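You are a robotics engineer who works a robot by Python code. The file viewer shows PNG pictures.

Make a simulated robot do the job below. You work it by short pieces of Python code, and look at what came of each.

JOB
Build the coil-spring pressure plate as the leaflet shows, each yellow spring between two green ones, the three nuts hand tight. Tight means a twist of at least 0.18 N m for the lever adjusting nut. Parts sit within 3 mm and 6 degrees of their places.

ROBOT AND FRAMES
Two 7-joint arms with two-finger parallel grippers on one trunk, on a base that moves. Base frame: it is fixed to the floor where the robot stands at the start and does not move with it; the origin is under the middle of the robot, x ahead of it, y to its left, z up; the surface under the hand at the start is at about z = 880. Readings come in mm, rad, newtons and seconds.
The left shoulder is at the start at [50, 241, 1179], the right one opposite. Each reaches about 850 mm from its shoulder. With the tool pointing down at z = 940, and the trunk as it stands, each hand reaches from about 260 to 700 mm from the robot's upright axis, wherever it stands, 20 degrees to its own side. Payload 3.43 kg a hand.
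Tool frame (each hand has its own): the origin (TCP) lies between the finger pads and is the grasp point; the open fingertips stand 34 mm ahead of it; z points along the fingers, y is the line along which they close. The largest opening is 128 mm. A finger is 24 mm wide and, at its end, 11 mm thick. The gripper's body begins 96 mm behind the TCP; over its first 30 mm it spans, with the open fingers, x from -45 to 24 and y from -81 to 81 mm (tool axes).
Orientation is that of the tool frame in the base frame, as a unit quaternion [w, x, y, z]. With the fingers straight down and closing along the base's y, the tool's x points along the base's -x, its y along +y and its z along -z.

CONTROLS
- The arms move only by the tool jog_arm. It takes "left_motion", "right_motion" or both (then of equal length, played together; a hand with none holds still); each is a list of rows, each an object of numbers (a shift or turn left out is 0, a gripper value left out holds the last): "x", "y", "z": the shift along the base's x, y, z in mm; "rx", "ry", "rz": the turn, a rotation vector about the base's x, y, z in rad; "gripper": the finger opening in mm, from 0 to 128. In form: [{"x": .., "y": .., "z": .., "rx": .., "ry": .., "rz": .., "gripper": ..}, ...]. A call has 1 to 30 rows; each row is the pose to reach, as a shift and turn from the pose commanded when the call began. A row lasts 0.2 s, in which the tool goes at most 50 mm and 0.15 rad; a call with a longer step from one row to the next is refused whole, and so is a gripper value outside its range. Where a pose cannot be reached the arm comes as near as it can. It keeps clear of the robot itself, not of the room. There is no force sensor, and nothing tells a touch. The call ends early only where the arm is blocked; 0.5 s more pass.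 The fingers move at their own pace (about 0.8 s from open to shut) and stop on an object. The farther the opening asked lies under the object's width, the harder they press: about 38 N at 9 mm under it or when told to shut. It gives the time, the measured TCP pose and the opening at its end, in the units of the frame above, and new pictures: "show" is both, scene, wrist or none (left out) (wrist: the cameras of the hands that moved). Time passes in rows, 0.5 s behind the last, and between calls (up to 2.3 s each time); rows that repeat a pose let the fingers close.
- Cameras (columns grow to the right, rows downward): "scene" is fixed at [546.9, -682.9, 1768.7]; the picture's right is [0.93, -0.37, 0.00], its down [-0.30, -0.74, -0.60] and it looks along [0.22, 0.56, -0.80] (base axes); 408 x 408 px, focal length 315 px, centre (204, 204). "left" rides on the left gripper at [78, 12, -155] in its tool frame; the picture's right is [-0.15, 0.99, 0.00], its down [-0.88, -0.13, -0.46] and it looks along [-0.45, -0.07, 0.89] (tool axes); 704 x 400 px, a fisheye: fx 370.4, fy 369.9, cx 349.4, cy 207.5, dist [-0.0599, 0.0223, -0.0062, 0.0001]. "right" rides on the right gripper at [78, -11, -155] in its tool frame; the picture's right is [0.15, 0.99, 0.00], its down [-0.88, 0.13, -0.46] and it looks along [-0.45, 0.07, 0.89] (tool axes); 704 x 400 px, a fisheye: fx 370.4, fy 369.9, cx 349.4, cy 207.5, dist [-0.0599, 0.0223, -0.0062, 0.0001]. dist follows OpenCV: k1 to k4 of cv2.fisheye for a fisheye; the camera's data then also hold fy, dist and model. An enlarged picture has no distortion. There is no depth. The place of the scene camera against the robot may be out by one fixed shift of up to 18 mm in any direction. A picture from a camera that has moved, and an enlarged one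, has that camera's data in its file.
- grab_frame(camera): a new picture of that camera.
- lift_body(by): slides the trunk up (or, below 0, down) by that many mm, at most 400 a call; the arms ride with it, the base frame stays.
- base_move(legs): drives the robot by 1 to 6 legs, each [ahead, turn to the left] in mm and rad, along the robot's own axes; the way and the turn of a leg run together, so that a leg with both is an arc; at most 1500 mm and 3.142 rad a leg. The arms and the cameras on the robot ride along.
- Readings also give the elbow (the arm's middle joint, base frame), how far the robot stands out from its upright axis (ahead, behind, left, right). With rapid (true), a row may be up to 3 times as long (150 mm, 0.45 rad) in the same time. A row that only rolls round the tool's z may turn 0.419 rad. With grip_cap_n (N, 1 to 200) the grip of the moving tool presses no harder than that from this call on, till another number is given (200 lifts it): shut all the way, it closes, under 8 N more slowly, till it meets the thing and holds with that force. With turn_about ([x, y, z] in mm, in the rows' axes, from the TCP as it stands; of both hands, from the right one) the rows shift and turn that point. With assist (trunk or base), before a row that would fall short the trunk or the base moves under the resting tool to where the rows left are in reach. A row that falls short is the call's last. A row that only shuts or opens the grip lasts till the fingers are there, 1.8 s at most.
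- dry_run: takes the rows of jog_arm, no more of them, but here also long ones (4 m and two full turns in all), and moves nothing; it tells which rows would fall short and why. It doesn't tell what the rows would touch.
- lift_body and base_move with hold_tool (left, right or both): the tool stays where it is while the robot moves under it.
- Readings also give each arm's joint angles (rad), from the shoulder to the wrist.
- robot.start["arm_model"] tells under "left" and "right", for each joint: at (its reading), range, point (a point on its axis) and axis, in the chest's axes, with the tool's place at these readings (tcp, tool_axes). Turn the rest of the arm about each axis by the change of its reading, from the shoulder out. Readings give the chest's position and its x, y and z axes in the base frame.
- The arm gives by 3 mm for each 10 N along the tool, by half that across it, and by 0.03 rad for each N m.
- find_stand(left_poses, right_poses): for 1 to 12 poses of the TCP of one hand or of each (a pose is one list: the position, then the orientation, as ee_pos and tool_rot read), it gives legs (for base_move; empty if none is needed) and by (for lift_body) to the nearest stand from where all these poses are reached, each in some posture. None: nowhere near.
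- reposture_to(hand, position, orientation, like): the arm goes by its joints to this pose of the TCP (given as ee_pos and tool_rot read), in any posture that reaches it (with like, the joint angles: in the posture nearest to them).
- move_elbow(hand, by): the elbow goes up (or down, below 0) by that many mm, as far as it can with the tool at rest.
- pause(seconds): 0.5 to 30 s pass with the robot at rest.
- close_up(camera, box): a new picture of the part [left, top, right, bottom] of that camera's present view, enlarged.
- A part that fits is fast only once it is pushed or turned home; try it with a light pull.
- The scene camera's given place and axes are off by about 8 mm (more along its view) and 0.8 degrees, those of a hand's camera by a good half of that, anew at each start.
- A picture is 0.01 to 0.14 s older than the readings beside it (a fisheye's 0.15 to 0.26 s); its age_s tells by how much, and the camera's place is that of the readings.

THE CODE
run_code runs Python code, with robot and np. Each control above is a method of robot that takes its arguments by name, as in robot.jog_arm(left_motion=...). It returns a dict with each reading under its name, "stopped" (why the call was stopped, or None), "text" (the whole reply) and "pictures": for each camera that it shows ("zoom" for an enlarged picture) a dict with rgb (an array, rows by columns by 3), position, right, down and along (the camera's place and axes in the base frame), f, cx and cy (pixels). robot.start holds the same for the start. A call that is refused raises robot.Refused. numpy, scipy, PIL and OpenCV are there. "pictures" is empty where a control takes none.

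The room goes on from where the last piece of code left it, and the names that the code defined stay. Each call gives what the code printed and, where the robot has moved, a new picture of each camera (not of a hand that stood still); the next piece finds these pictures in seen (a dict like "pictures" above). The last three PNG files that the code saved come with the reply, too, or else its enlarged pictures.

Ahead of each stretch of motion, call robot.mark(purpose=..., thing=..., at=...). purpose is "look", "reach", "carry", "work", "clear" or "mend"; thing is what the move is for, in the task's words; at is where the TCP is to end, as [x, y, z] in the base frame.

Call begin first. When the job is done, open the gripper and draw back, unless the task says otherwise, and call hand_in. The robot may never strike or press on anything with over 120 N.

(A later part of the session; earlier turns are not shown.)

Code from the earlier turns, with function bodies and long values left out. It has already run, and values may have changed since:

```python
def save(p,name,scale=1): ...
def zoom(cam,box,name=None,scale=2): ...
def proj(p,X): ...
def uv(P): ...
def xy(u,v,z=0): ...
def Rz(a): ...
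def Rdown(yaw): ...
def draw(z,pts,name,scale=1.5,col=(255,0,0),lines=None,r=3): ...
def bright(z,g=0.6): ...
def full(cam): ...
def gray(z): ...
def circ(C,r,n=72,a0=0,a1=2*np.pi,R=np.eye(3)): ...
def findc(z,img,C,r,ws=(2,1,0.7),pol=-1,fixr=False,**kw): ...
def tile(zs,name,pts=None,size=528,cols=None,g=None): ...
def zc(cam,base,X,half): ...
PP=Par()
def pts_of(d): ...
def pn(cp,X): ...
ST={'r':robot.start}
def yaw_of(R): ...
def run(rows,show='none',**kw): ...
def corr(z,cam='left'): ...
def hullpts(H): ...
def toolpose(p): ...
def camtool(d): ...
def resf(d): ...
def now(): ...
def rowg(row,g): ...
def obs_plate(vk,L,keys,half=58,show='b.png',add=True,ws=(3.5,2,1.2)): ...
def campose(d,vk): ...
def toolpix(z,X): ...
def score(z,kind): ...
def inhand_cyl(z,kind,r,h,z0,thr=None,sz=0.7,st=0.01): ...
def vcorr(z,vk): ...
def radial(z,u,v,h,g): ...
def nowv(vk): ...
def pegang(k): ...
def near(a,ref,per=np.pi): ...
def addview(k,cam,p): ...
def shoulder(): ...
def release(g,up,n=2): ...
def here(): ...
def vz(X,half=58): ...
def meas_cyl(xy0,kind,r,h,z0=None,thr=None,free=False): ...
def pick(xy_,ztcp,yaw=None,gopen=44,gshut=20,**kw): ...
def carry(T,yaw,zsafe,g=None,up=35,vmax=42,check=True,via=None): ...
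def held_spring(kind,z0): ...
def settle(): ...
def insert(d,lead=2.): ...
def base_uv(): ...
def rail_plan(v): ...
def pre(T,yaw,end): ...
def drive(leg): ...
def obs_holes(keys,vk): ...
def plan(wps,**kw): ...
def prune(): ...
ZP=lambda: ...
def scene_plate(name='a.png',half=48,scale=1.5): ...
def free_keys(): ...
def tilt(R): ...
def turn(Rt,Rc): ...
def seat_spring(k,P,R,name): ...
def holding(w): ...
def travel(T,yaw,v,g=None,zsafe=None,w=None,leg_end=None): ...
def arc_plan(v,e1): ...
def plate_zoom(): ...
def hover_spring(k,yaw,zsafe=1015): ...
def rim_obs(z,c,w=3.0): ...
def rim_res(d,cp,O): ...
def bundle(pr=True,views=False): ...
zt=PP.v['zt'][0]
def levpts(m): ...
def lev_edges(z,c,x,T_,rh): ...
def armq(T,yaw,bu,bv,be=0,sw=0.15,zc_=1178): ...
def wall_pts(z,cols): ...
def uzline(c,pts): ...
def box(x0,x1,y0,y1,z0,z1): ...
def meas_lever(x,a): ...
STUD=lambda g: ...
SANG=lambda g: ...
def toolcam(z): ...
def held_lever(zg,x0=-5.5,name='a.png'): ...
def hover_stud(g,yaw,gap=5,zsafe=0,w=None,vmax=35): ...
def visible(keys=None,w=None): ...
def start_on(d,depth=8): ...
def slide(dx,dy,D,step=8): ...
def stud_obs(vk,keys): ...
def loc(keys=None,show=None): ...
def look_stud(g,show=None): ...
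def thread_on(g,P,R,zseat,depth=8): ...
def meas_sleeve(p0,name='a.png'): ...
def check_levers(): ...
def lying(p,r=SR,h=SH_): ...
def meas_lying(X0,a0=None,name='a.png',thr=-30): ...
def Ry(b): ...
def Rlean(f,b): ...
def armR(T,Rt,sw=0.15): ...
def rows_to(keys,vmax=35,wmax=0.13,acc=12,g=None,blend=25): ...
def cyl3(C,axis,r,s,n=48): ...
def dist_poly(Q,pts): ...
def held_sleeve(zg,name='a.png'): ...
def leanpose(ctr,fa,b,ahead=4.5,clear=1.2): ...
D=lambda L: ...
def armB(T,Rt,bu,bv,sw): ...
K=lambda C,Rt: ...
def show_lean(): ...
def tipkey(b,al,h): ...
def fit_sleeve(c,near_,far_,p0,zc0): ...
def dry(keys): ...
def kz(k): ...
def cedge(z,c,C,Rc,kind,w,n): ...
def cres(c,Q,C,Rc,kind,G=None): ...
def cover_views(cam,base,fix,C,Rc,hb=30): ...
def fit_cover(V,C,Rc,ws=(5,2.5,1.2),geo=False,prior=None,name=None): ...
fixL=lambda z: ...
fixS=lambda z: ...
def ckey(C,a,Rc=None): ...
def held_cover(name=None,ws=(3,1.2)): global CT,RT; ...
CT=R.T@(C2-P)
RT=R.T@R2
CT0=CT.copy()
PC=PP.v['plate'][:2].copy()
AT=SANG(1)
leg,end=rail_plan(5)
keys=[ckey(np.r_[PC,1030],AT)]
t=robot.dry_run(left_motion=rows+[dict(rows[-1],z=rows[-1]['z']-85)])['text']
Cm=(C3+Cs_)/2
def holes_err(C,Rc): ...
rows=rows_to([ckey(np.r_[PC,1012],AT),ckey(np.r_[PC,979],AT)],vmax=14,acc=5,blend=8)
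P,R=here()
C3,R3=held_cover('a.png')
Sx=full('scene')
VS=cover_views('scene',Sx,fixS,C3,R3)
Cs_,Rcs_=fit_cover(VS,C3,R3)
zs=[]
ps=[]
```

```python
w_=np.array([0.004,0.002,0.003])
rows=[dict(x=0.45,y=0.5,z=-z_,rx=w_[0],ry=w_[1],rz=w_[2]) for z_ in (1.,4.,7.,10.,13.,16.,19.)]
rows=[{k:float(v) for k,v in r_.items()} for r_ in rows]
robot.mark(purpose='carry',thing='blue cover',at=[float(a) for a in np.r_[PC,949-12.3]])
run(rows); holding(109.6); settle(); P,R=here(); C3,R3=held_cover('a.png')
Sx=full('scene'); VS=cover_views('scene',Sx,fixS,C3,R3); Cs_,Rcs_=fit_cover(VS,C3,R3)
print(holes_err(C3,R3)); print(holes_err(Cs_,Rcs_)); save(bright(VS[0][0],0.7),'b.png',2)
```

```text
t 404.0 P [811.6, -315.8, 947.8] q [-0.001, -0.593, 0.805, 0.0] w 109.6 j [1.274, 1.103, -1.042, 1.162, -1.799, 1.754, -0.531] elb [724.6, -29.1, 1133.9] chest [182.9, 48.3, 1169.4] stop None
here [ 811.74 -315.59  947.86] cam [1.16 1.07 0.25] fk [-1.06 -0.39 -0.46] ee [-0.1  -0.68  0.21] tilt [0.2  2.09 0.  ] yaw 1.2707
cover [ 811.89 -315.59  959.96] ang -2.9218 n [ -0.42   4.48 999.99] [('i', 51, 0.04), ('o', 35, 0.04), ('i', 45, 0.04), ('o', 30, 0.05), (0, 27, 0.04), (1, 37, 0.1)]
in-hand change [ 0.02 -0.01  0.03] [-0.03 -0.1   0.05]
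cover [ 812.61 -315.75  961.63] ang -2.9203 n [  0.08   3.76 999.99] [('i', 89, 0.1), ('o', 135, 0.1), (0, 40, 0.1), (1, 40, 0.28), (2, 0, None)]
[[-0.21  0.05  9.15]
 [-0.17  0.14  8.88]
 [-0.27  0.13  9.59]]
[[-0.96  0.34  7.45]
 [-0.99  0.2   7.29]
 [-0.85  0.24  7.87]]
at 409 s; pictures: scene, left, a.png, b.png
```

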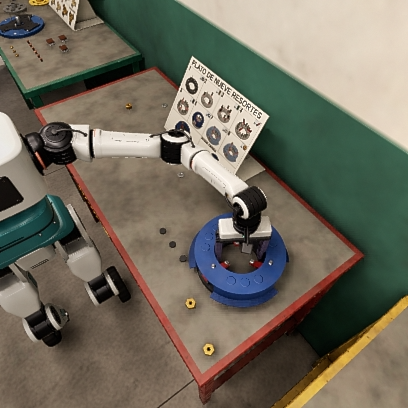

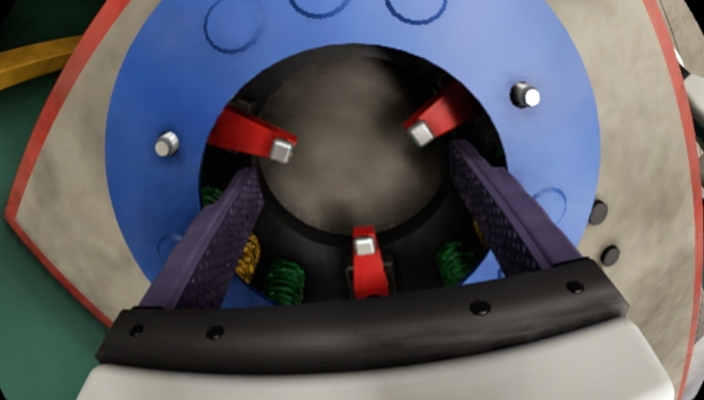

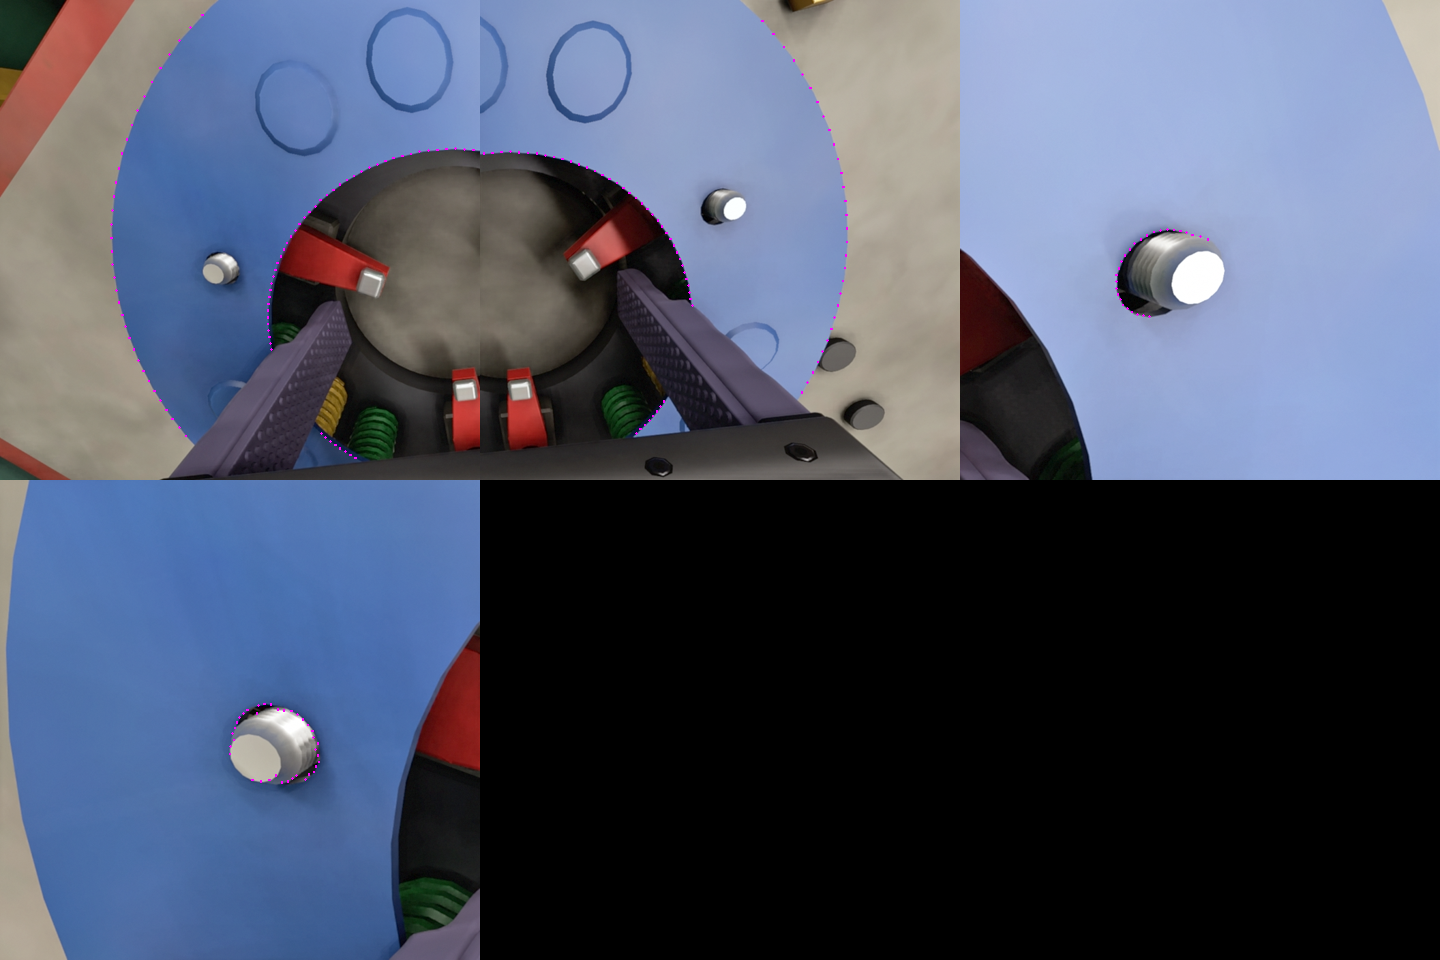

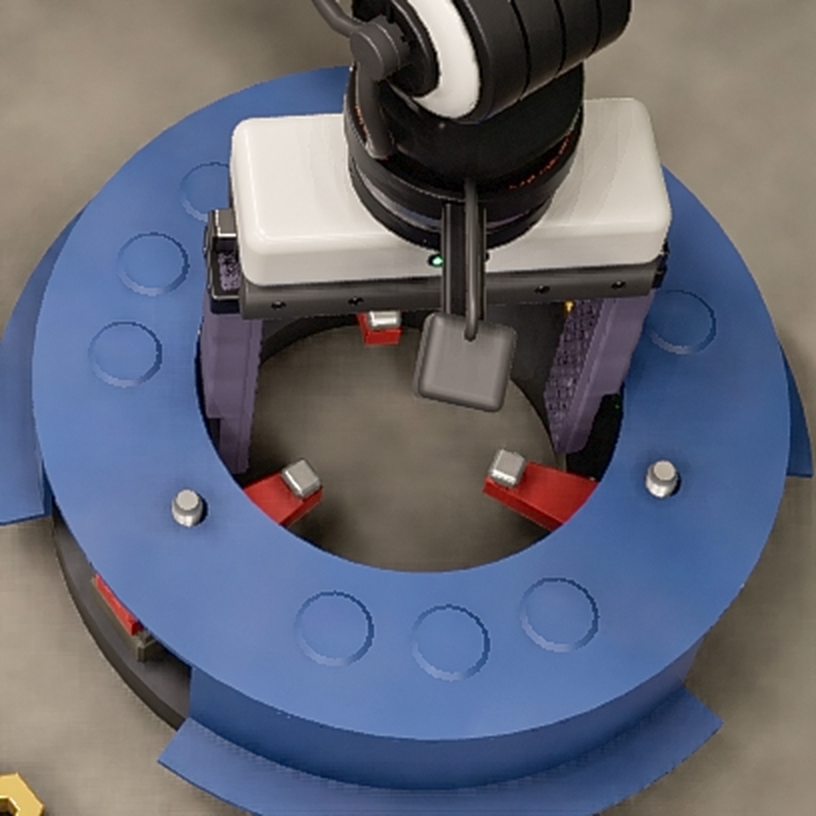

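```python
rows=[dict(x=-0.5,y=0.2,z=-z_,rx=0.003) for z_ in (1.5,5.,9.,12.5,15.,17.)]
run(rows); holding(109.6); settle(); P,R=here(); C3,R3=held_cover('a.png')
Sx=full('scene'); VS=cover_views('scene',Sx,fixS,C3,R3); Cs_,Rcs_=fit_cover(VS,C3,R3)
print(holes_err(C3,R3)); print(holes_err(Cs_,Rcs_)); save(bright(VS[0][0],0.7),'b.png',2)
```

```text
t 412.4 P [810.8, -314.5, 936.4] q [-0.001, -0.594, 0.805, 0.001] w 109.6 j [1.25, 1.105, -1.045, 1.161, -1.794, 1.73, -0.529] elb [725.3, -31.4, 1131.1] chest [183.0, 48.2, 1170.2] stop None
here [ 811.48 -314.23  937.31] cam [1.01 0.73 0.6 ] fk [-0.37 -0.28  0.25] ee [-0.64 -0.45 -0.84] tilt [ 4.28  4.89 -0.01] yaw 1.2704
cover [ 811.68 -314.3   949.38] ang -2.9218 n [   2.15   -1.44 1000.  ] [('i', 51, 0.05), ('o', 35, 0.04), ('i', 45, 0.03), ('o', 30, 0.05), (0, 23, 0.05), (1, 30, 0.14)]
in-hand change [ 0.02 -0.02  0.03] [-0.32 -1.83 -0.43]
cover [ 811.43 -314.43  951.07] ang -2.9183 n [  -0.17   -0.01 1000.  ] [('i', 89, 0.11), ('o', 135, 0.1), (0, 31, 0.25), (1, 30, 0.12), (2, 0, None)]
[[ 0.   -1.23 19.62]
 [ 0.04 -1.15 20.02]
 [-0.05 -1.16 19.72]]
[[ 0.19 -0.8  18.11]
 [ 0.06 -1.24 18.08]
 [ 0.5  -1.13 18.09]]
at 418 s; pictures: scene, left, a.png, b.png
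```

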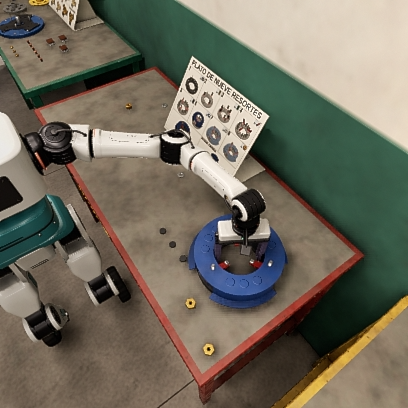

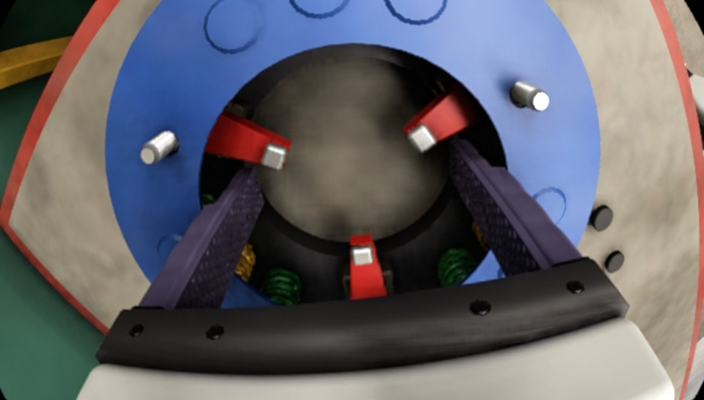

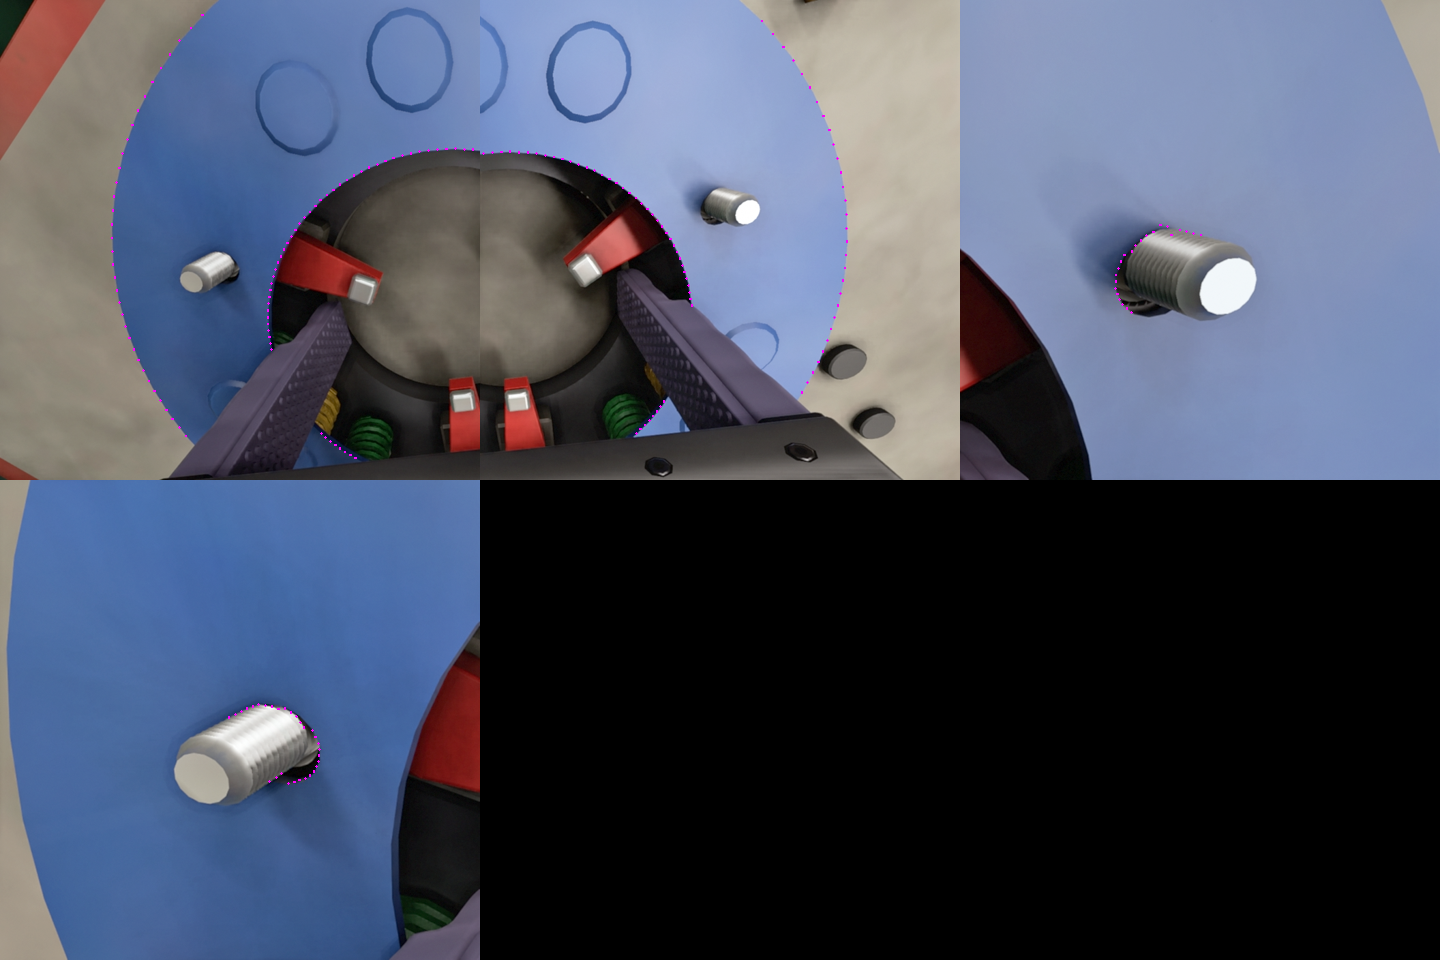

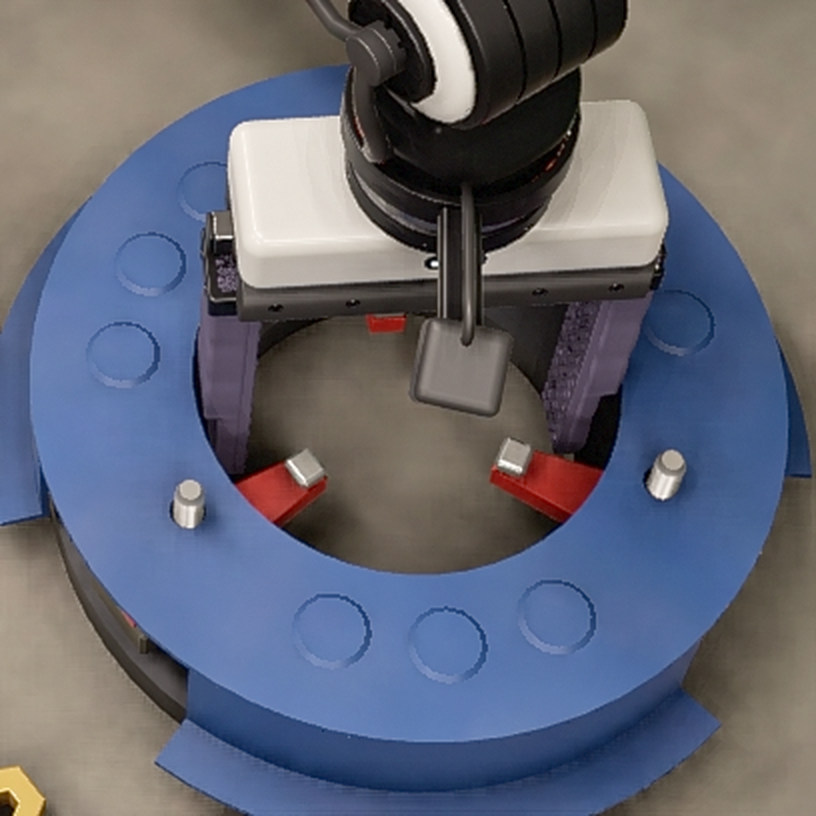

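```python
CW,RW=np.r_[(C3[:2]+Cs_[:2])/2,950.0],Rz(AT+0.001)
W2=np.r_[PP.v['W2'],zt+2.5]
Tw=np.r_[W2[:2],zt+34+22]; yw=1.27
robot.mark(purpose='clear',thing='blue cover',at=[float(a) for a in P+[0,0,85]])
keys=[(P+[0,0,88],Rdown(yw)),(np.r_[Tw[:2]+[10,-90],1015],Rdown(yw)),(Tw,Rdown(yw))]
rows=rows_to(keys,vmax=42,acc=14,blend=25)
k0=next(i for i,r_ in enumerate(rows) if r_['z']>65); rows[k0]['gripper']=40.
t=robot.dry_run(left_motion=rows+[dict(rows[-1],z=rows[-1]['z']-22)])['text']; print(t,len(rows),k0)
if t.startswith('every row is in reach'):
    run([dict(gripper=101.)]); P2,R2_=here(); print('hand moved on release',P2-P)
    robot.mark(purpose='reach',thing='washer',at=[float(a) for a in Tw])
    run(rows); ST['yaw']=yw; settle(); P,R=here()
    z,c=vz(W2,40); draw(z,proj(c,np.r_[circ(W2,12.4,40),circ(W2,5.5,24)]),'a.png',1.2,r=1)
    Sx=full('scene'); VS=cover_views('scene',Sx,fixS,CW,RW); Cs_,Rcs_=fit_cover(VS,CW,RW); print(holes_err(Cs_,Rcs_)); save(bright(VS[0][0],0.7),'b.png',2)
```

```text
every row is in reach 15 2
t 419.3 P [809.0, -313.7, 936.2] q [0.001, -0.595, 0.804, 0.003] w 104.5 j [1.25, 1.103, -1.047, 1.164, -1.796, 1.733, -0.524] elb [725.3, -31.4, 1131.1] chest [182.6, 48.5, 1170.0] stop None
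here [ 809.78 -314.1   937.1 ] cam [ 0.89 -0.11  0.89] fk [-0.15 -0.11 -0.06] ee [-0.74  0.22 -0.84] tilt [ 7.24  2.63 -0.01] yaw 1.2685
hand moved on release [-1.69  0.13 -0.21]
t 422.7 P [761.1, 80.6, 937.6] q [0.002, -0.594, 0.805, -0.002] w 40.3 j [1.386, 2.456, -1.524, 2.119, -1.489, 1.431, -0.867] elb [582.2, 320.3, 1211.9] chest [181.9, 47.8, 1168.2] stop None
here [762.35  80.25 937.79] cam [1.16 1.13 0.81] fk [-0.15 -1.21 -0.99] ee [-1.01  0.08  0.18] tilt [-0.25 -7.24  0.01] yaw 1.2698
cover [ 811.6  -314.33  950.7 ] ang -2.9204 n [  -0.81   -0.93 1000.  ] [('i', 160, 0.12), ('o', 160, 0.09), (0, 31, 0.19), (1, 30, 0.2), (2, 32, 0.29)]
[[ 0.06 -1.09 18.56]
 [ 0.03 -1.21 18.48]
 [ 0.15 -1.17 18.36]]
at 423 s; pictures: scene, left, a.png, b.png
```

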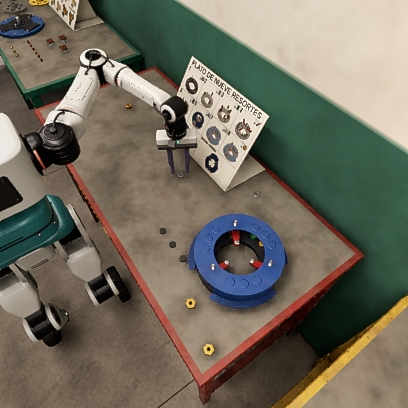

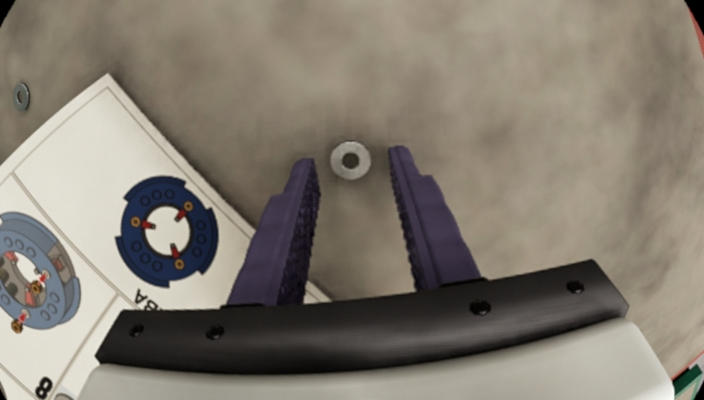

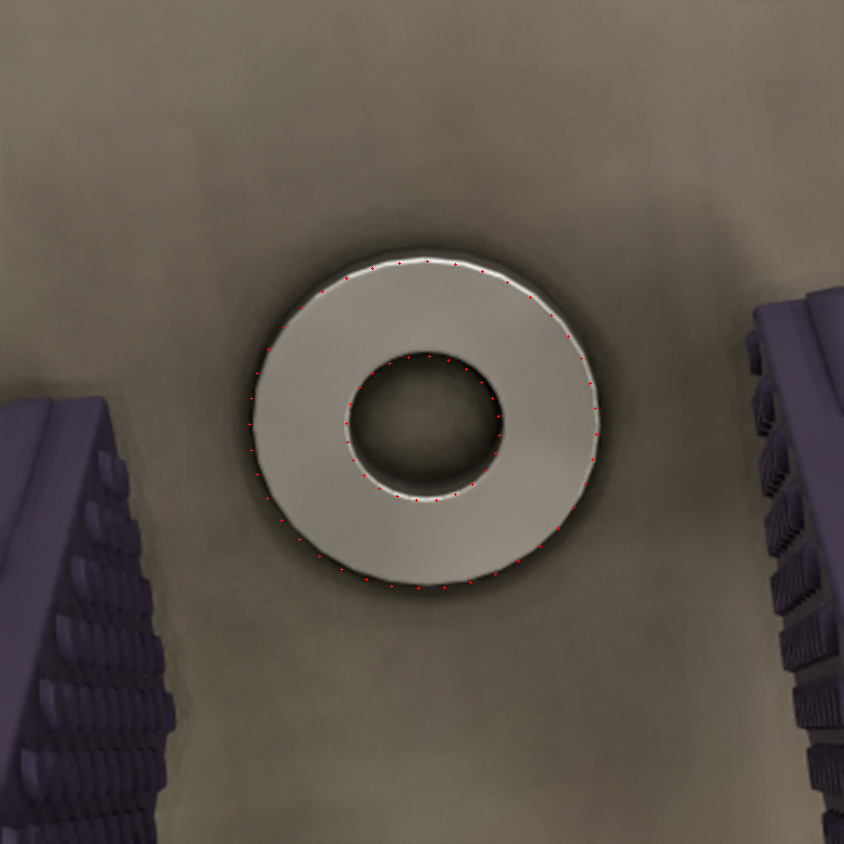

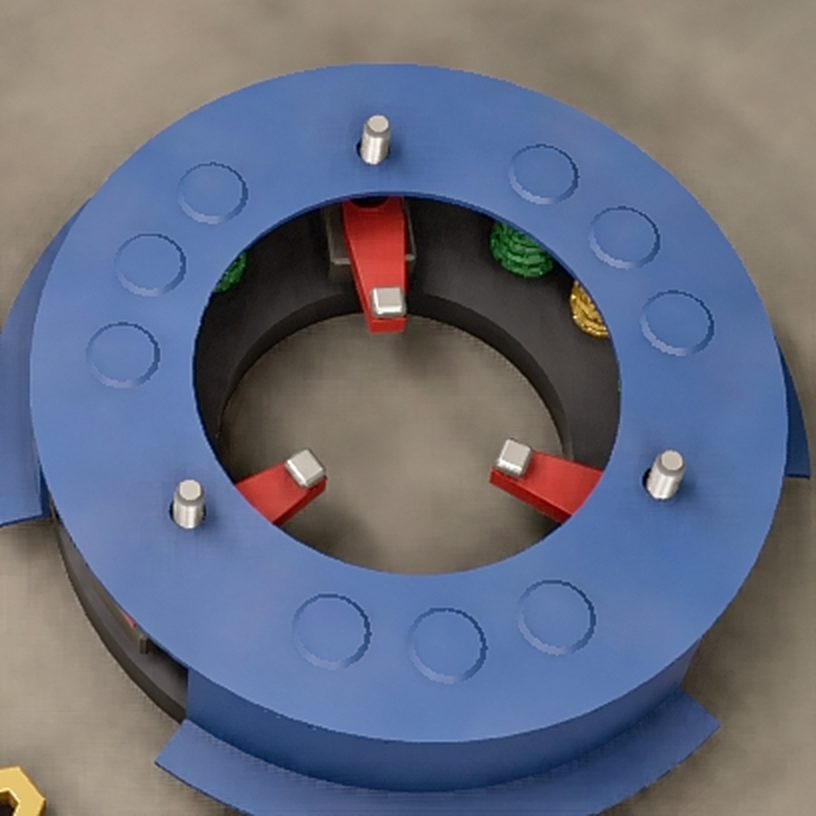

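```python
def meas_washer(X0,name=None,fix=None):
    z,c=vz(X0,45); img=np.log(gray(z)+8)
    C,r,e,Q=findc(c,img,X0,12.4,ws=(6,3,1.5),pol=-1,fixr=True); C,r,e,Q=findc(c,img,C,12.4,ws=(0.8,),pol=-1)
    C2,r2,e2,Q2=findc(c,img,C,5.5,ws=(1.5,0.8),pol=1)
    print('washer',C,round(r,2),round(e,2),'hole',C2,round(r2,2),round(e2,2))
    if name: tile([z],name,[np.r_[Q,Q2]],size=700,g=0.7)
    return C
def held_washer(name='a.png',z0=31.6,x0=0):
    z=zoom('left',[300,120,410,230]); c=toolcam(z); img=np.log(gray(z)+8)
    C,r,e,Q=findc(c,img,[x0,0,z0],5.5,ws=(3,1.5,1.0),pol=0,fixr=True); C,r,e,Q=findc(c,img,C,5.5,ws=(0.6,),pol=0)
    print('held washer',C,round(r,2),round(e,2)); tile([z],name,[np.r_[Q,proj(c,circ(C,12.4,48))]],size=800,g=0.7); return C
Wc=meas_washer(W2)
T=np.r_[Wc[:2],zt+34-1.3]
robot.mark(purpose='reach',thing='washer',at=[float(a) for a in T])
rows=rows_to([(T+[0,0,9],Rdown(yw)),(T,Rdown(yw))],vmax=12,acc=5,blend=4); print(len(rows))
run(rows); settle(); P,R=here(); Wc=meas_washer(Wc,'a.png'); print('in tool',R.T@(Wc-P))
```

```text
washer [764.63  80.07 885.02] 12.39 0.02 hole [764.64  80.07 885.02] 5.47 0.01
4
t 424.2 P [765.5, 79.4, 914.6] q [-0.001, -0.593, 0.805, 0.001] w 40.3 j [1.407, 2.426, -1.607, 2.098, -1.534, 1.388, -0.866] elb [590.8, 316.3, 1204.0] chest [181.5, 47.2, 1170.2] stop None
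here [765.5   78.85 915.21] cam [0.98 1.02 0.56] fk [-0.92 -1.29 -0.21] ee [-0.06  0.28 -0.35] tilt [ 3.35  0.93 -0.  ] yaw 1.2706
washer [764.73  79.38 885.02] 12.42 0.02 hole [764.74  79.38 885.02] 5.48 0.01
in tool [-0.2   0.85 30.2 ]
at 425 s; pictures: scene, left, a.png
```

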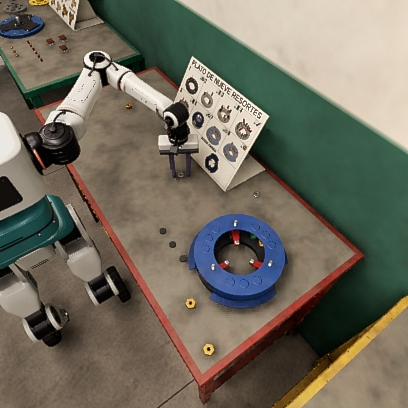

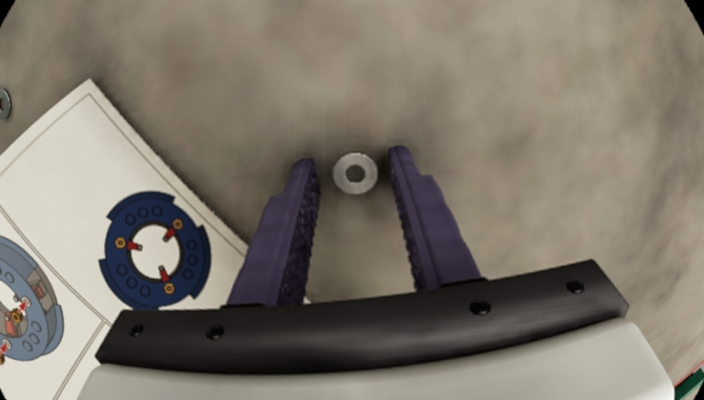

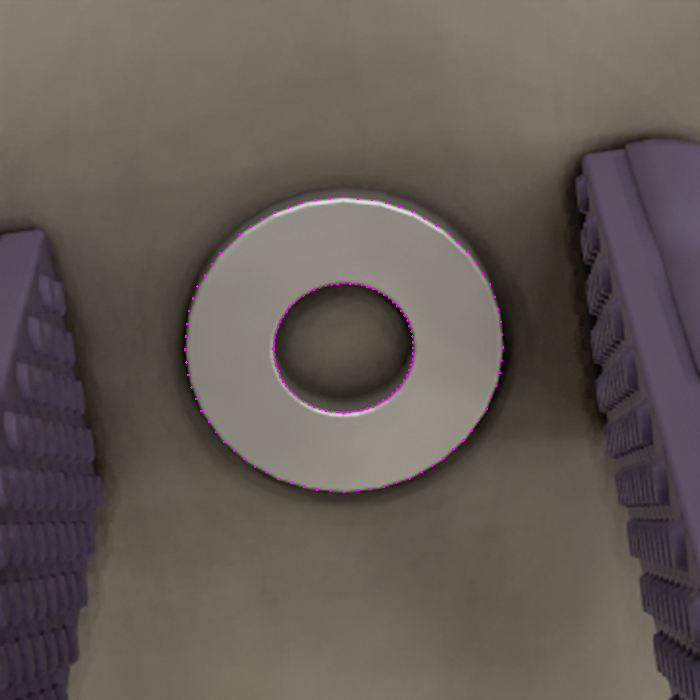

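```python
P0=P
run([dict(x=-0.4,y=0.3,z=-1.2),dict(x=-0.6,y=0.4,z=-2.2),dict(x=-0.6,y=0.4,z=-2.2,gripper=20.)]); settle(); P,R=here(); print('moved',P-P0)
Wc=meas_washer(Wc); print('in tool',R.T@(Wc-P)); Hc=held_washer()
```

```text
t 426.1 P [765.1, 80.0, 914.7] q [0.0, -0.594, 0.804, 0.002] w 23.4 j [1.407, 2.428, -1.609, 2.1, -1.536, 1.386, -0.864] elb [588.4, 316.0, 1207.4] chest [181.3, 47.2, 1170.2] stop None
here [764.97  79.42 914.76] cam [1.03 1.08 0.3 ] fk [-1.2  -1.48 -0.31] ee [0.17 0.41 0.  ] tilt [ 2.89  0.16 -0.  ] yaw 1.2707
moved [-0.53  0.57 -0.45]
washer [764.98  79.84 885.02] 12.43 0.04 hole [765.01  79.83 885.02] 5.48 0.02
in tool [-0.32  0.09 29.75]
held washer [-1.06 -0.07 31.6 ] 5.52 0.01
at 427 s; pictures: scene, left, a.png
```

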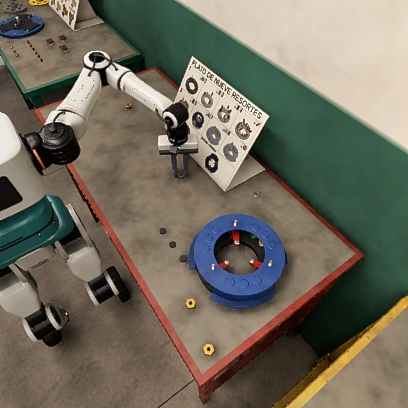

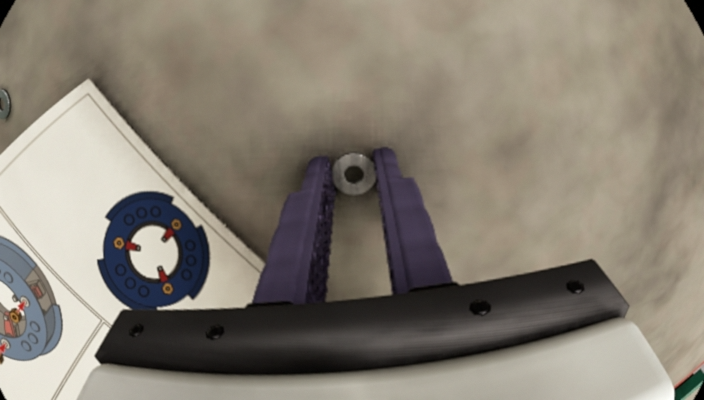

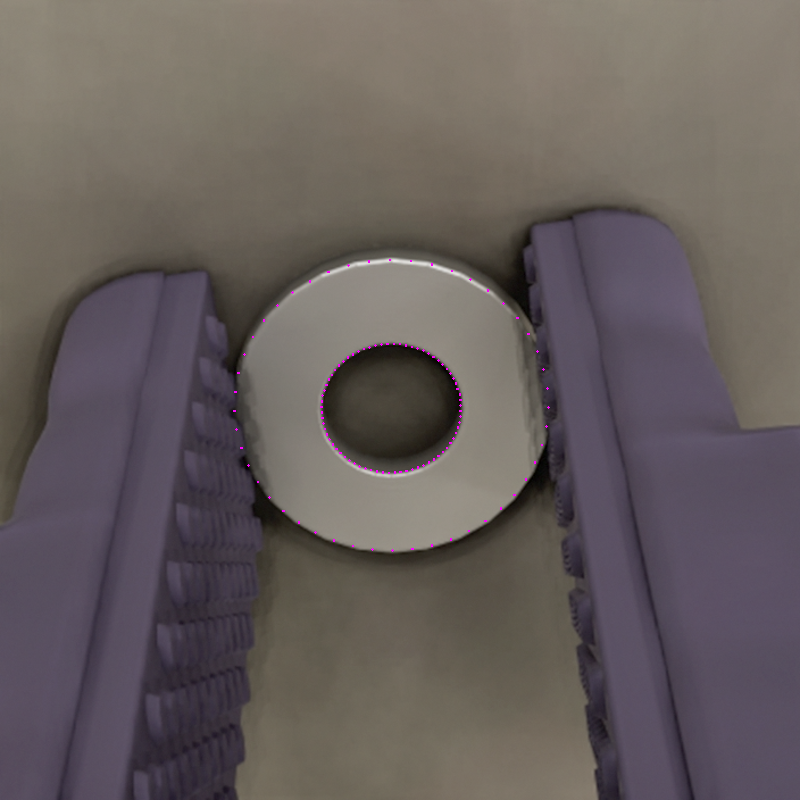

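```python
HOLD=np.array([Hc[0],0,34.0]); wW=ST['r']['left_width']
X=STUD(0); T=X+[0,0,7]-Rdown(yw)@HOLD
robot.mark(purpose='carry',thing='washer',at=[float(a) for a in T])
keys=[(P+[0,0,35],Rdown(yw)),(np.r_[P[:2]*0.55+T[:2]*0.45,1018],Rdown(yw)),(T+[0,0,14],Rdown(yw)),(T,Rdown(yw))]
rows=rows_to(keys,vmax=34,acc=8,blend=25); print(len(rows))
run(rows); holding(wW); settle(); P,R=here(); Hc=held_washer('b.png')
V=[v for v in cover_views('left',ST['L'],fixL,CW,RW) if v[2][0]=='i']
C3,R3=fit_cover(V,CW,RW,prior=lambda C,R:[100*(R@RW.T)[1,0]],name='a.png'); out=stud_obs(ST['vk'],['s0','s1','s2'])
```

```text
16
t 430.2 P [840.7, -227.0, 1007.6] q [-0.003, -0.594, 0.804, -0.001] w 23.4 j [1.285, 1.356, -0.969, 1.332, -1.705, 1.862, -0.59] elb [735.9, 42.7, 1159.4] chest [182.3, 49.0, 1173.1] stop None
here [ 840.67 -227.1  1008.72] cam [ 0.87  0.26 -0.48] fk [-0.94 -0.38  1.43] ee [ 0.07  0.12 -0.95] tilt [-2.59  4.26  0.01] yaw 1.271
held washer [-1.08 -0.06 31.6 ] 5.54 0.02
cover [ 811.54 -314.18  949.75] ang -2.9202 n [   1.91   -1.13 1000.  ] [('i', 52, 0.04), ('o', 41, 0.05), ('i', 49, 0.04), ('o', 39, 0.06)]
s0 [-0.54  0.09  0.  ] 3.54 0.12 BAD | s2 [-0.5   0.01  0.  ] 3.48 0.03  |
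at 431 s; pictures: scene, left, b.png, a.png
```

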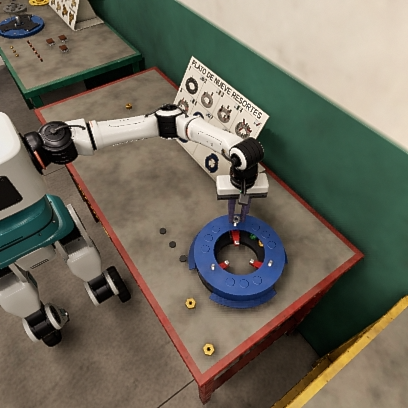

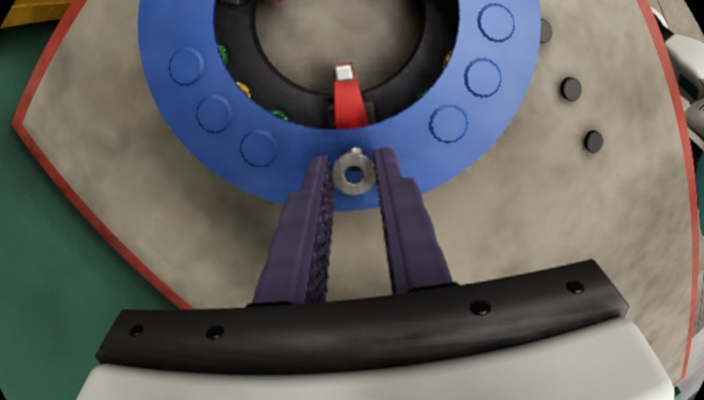

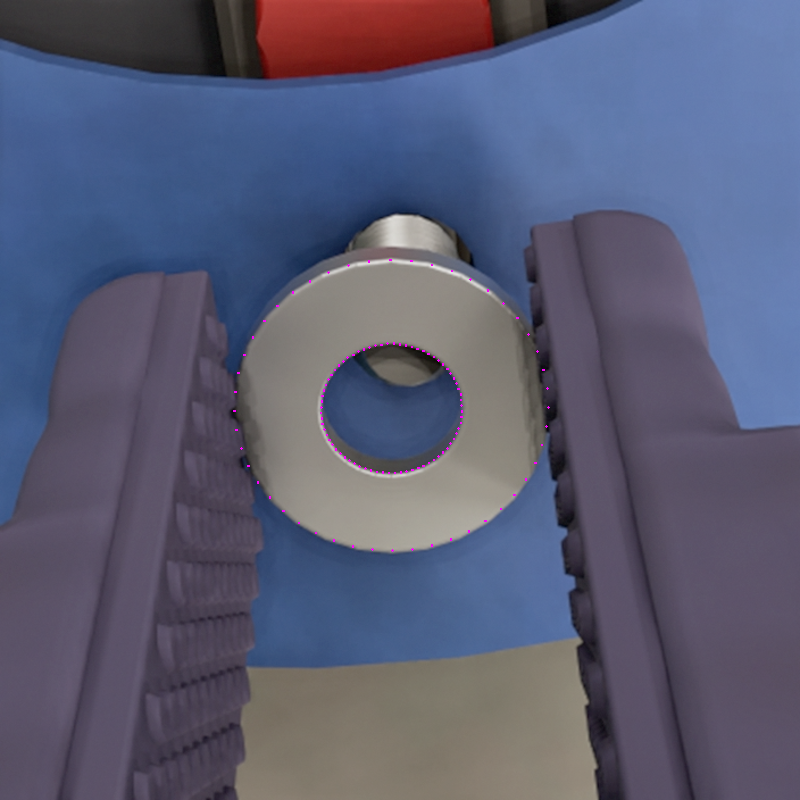

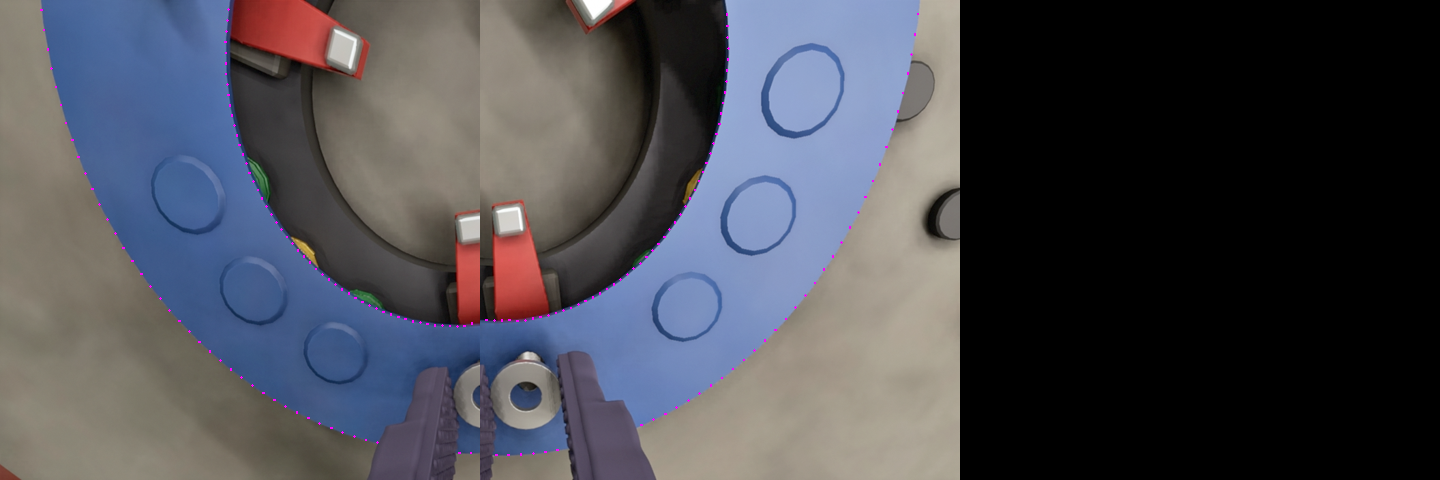

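```python
CW=np.array([811.85,-314.3,949.9]); RW=Rz(AT+0.001)
def loc2(keys=None,name=None):
    P,R=here(); vk=ST['vk']; Pn=pts_of(PP.v)
    V=[v for v in cover_views('left',ST['L'],fixL,CW,RW) if v[2][0]=='i']
    out=stud_obs(vk,[k for k in visible(['s0','s1','s2']) if keys is None or k in keys]) if keys!=[] else []
    for w in (5,2.5,1.2):
        E=[(z,k,cedge(z,fixL(z),CW,RW,k,w,160),i) for i,(z,c,ks) in enumerate(V) for k in ks]
        def f(d):
            cp=campose(d,vk); o=[(pn(cp,Pn[k])[0]-m)/0.0008 for _,_,k,m in out]
            for z,k,Q,i in E:
                c=dict(z); c['position']=cp[0]; c['right'],c['down'],c['along']=cp[1].T; c['f']=z['f']*cp[2]; c['fy']=c['f']
                e=cres(c,Q,CW,RW,k)/0.25; o.append(np.sign(e)*np.sqrt(np.log1p((e/(w*.8))**2))*w*.8)
            return np.concatenate(o)
        PP.solve(f,free=['n_'+vk])
    P2,R2=nowv(vk); e=f(PP.v); n=2*len(out)
    print('\nloc2 pts',len(out),'res',e[:n],'edges',len(e)-n,np.round(np.median(np.abs(e[n:]))*.25,2),'n',PP.v['n_'+vk],'P',P2,'tilt',tilt(R2)*1e3)
    if name: tile([v[0] for v in V],name,[np.concatenate([Q for z,k,Q,j in E if j==i]) for i in range(len(V))],size=520,g=0.7)
    return P2,R2
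def look2(g,keys=None,name=None):
    X=STUD(g); P,R=loc2([k for k in ('s0','s1','s2') if k!='s%d'%g] if keys is None else keys,name); d=X-(P+R@HOLD); print('to stud top',d,'in tool axes',R.T@d,'yaw',round(yaw_of(R),3)); return P,R
def show_hold(g,name='a.png',r=5.5,zt_=31.6):
    z=zoom('left',[300,110,410,220]); c=fixL(z); X=STUD(g)
    draw(bright(z,0.7),np.r_[proj(c,circ(X,3.5,24)),proj(c,circ(np.r_[X[:2],CW[2]],5,30)),proj(toolcam(z),circ([HOLD[0],HOLD[1],zt_],r,30))],name,1.2,r=1,col=(255,0,0))
P,R=look2(0); show_hold(0,'b.png')
d=X-(P+R@HOLD); assert np.hypot(*d[:2])<4 and -9<d[2]<-2
run(start_on(d,6)); holding(wW); settle(); P,R=look2(0,keys=['s0','s1','s2']); show_hold(0)
```

```text
here [ 840.67 -227.1  1008.72] cam [ 0.87  0.26 -0.48] fk [-0.94 -0.38  1.43] ee [ 0.07  0.12 -0.95] tilt [-2.59  4.26  0.01] yaw 1.271
s2 [-0.5   0.01  0.  ] 3.48 0.03  | 
loc2 pts 1 res [0.54 0.88] edges 181 0.05 n [-0.67 -0.16  0.58 -0.85 -0.77  0.94] P [ 840.93 -227.11 1008.79] tilt [-3.45  3.49  0.01]
to stud top [-1.97 -1.46 -5.62] in tool axes [1.95 1.44 5.63] yaw 1.272
t 431.9 P [837.7, -229.0, 996.8] q [-0.001, -0.594, 0.804, -0.002] w 23.4 j [1.257, 1.363, -0.977, 1.354, -1.695, 1.829, -0.574] elb [739.8, 43.1, 1157.6] chest [182.5, 49.1, 1173.1] stop None
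here [ 837.91 -228.65  997.51] cam [ 0.82  0.27 -1.07] fk [-0.65  0.26  1.72] ee [-0.17 -0.53 -0.64] tilt [-4.19  0.94 -0.  ] yaw 1.2713
s2 [-0.14 -0.24  0.  ] 3.48 0.02  | 
loc2 pts 1 res [0.5  0.67] edges 182 0.06 n [-0.81 -0.1   1.16 -0.02 -0.15  0.78] P [ 837.89 -228.46  997.6 ] tilt [-4.21  0.78 -0.  ]
to stud top [ 0.97 -0.08  5.57] in tool axes [-0.19 -0.95 -5.57] yaw 1.272
at 432 s; pictures: scene, left, b.png, a.png
```

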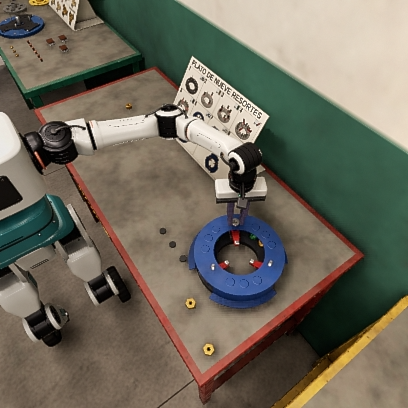

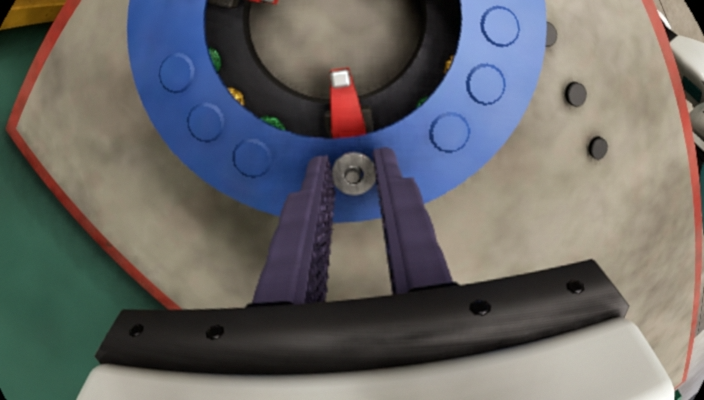

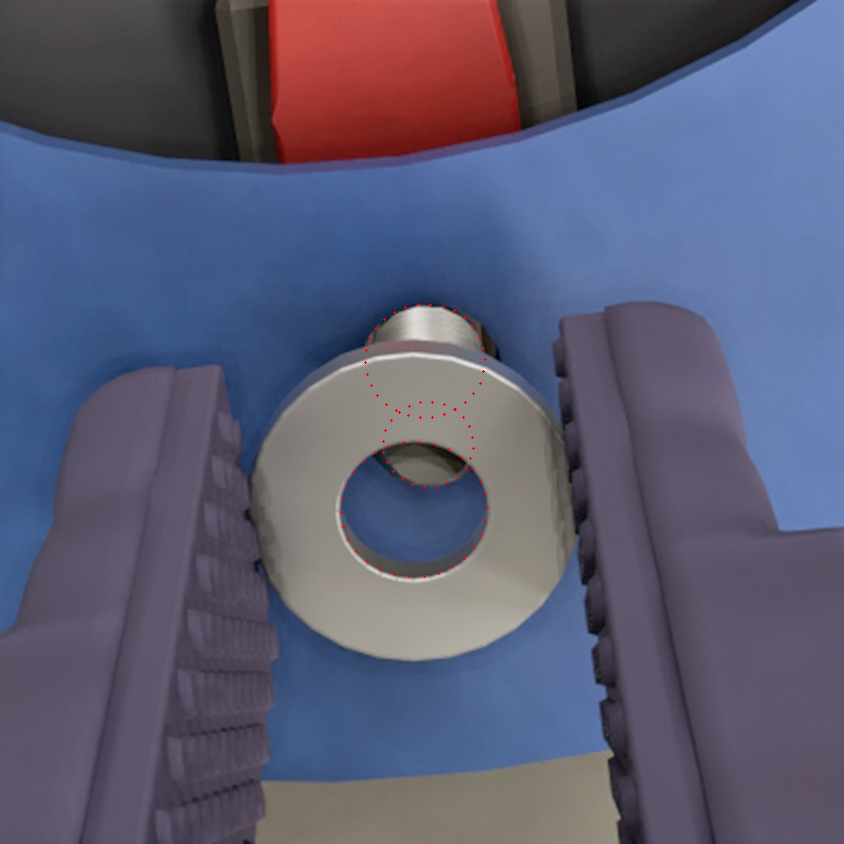

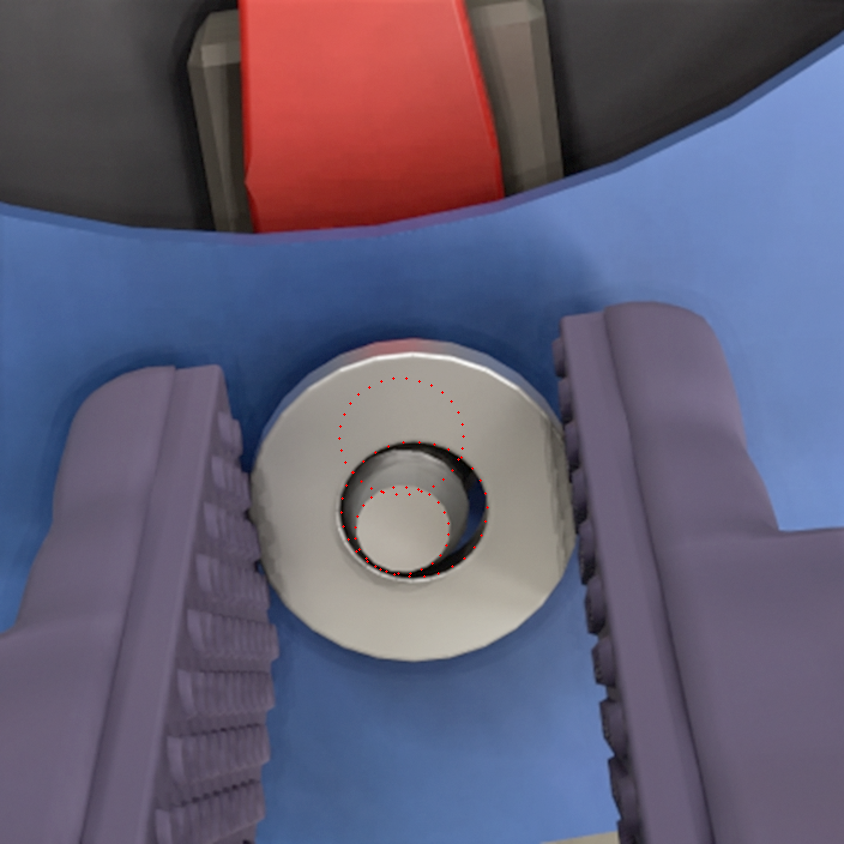

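```python
def seat_washer(g,P,R,gopen=38.):
    e=STUD(g)-(P+R@HOLD); assert e[2]>3.5 and np.hypot(*e[:2])<1.6,'not on the stud'
    rows=slide(0.75*e[0],0.75*e[1],(P+R@HOLD)[2]-CW[2]-0.6,step=6); rows+=[rowg(rows[-1],gopen)]
    run(rows); settle(); P,R=here(); z,c=vz(np.r_[STUD(g)[:2],952],50); save(bright(z,0.7),'b.png',1); return P,R
P,R=seat_washer(0,P,R)
W1=np.array([829.4,499.9,zt+2.5]); yw=0.6
leg,end=rail_plan(420); T0,y0=pre(xy(770,255,1005),yw,end); print(leg,T0,uv(T0))
keys=[(P+[0,0,42],R),(T0,Rdown(y0))]
rows=rows_to(keys,vmax=42,blend=20); t=robot.dry_run(left_motion=rows)['text']; print(t)
if t.startswith('every row is in reach'):
    robot.mark(purpose='clear',thing='washer',at=[float(a) for a in T0]); run(rows)
    robot.mark(purpose='reach',thing='washer',at=[float(a) for a in W1+[0,0,52]]); drive(leg); ST['yaw']=yw; settle(); P,R=here()
    save(ST['L'],'a.png',1.5); print(uv(P))
```

```text
t 433.7 P [837.7, -228.7, 984.8] q [-0.004, -0.594, 0.805, -0.001] w 38.4 j [1.229, 1.37, -0.986, 1.356, -1.686, 1.794, -0.576] elb [737.0, 46.8, 1156.5] chest [182.2, 49.1, 1173.1] stop None
here [ 838.22 -228.27  985.8 ] cam [ 1.34  0.93 -0.33] fk [-1.06 -0.52  1.17] ee [-0.28 -0.4  -0.84] tilt [-4.16  2.98  0.  ] yaw 1.2692
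[-415.8292424925001, 0.01901679486460997] [ 785.27   16.04 1005.  ] [ 766.4  -171.85]
every row is in reach
t 436.8 P [783.7, 13.1, 1002.7] q [-0.001, -0.286, 0.958, 0.002] w 38.4 j [1.323, 2.224, -1.234, 1.99, -1.375, 1.637, -1.424] elb [639.2, 274.3, 1216.0] chest [182.7, 48.4, 1167.6] stop None
t 439.5 P [687.9, 422.6, 1003.8] q [-0.001, -0.289, 0.957, 0.001] w 38.4 j [1.321, 2.224, -1.232, 1.991, -1.375, 1.639, -1.421] elb [541.8, 685.6, 1217.5] chest [85.2, 453.2, 1167.1] stop None
base [190.9  419.77  -0.  ] None
here [ 687.11  423.99 1003.46] cam [ 0.61 -0.02  1.12] fk [-0.03  0.26 -0.33] ee [-0.59 -0.25 -0.8 ] tilt [ 4.26  1.76 -0.  ] yaw 0.5892
[768.44 247.74]
at 440 s; pictures: scene, right, left, b.png, a.png
```

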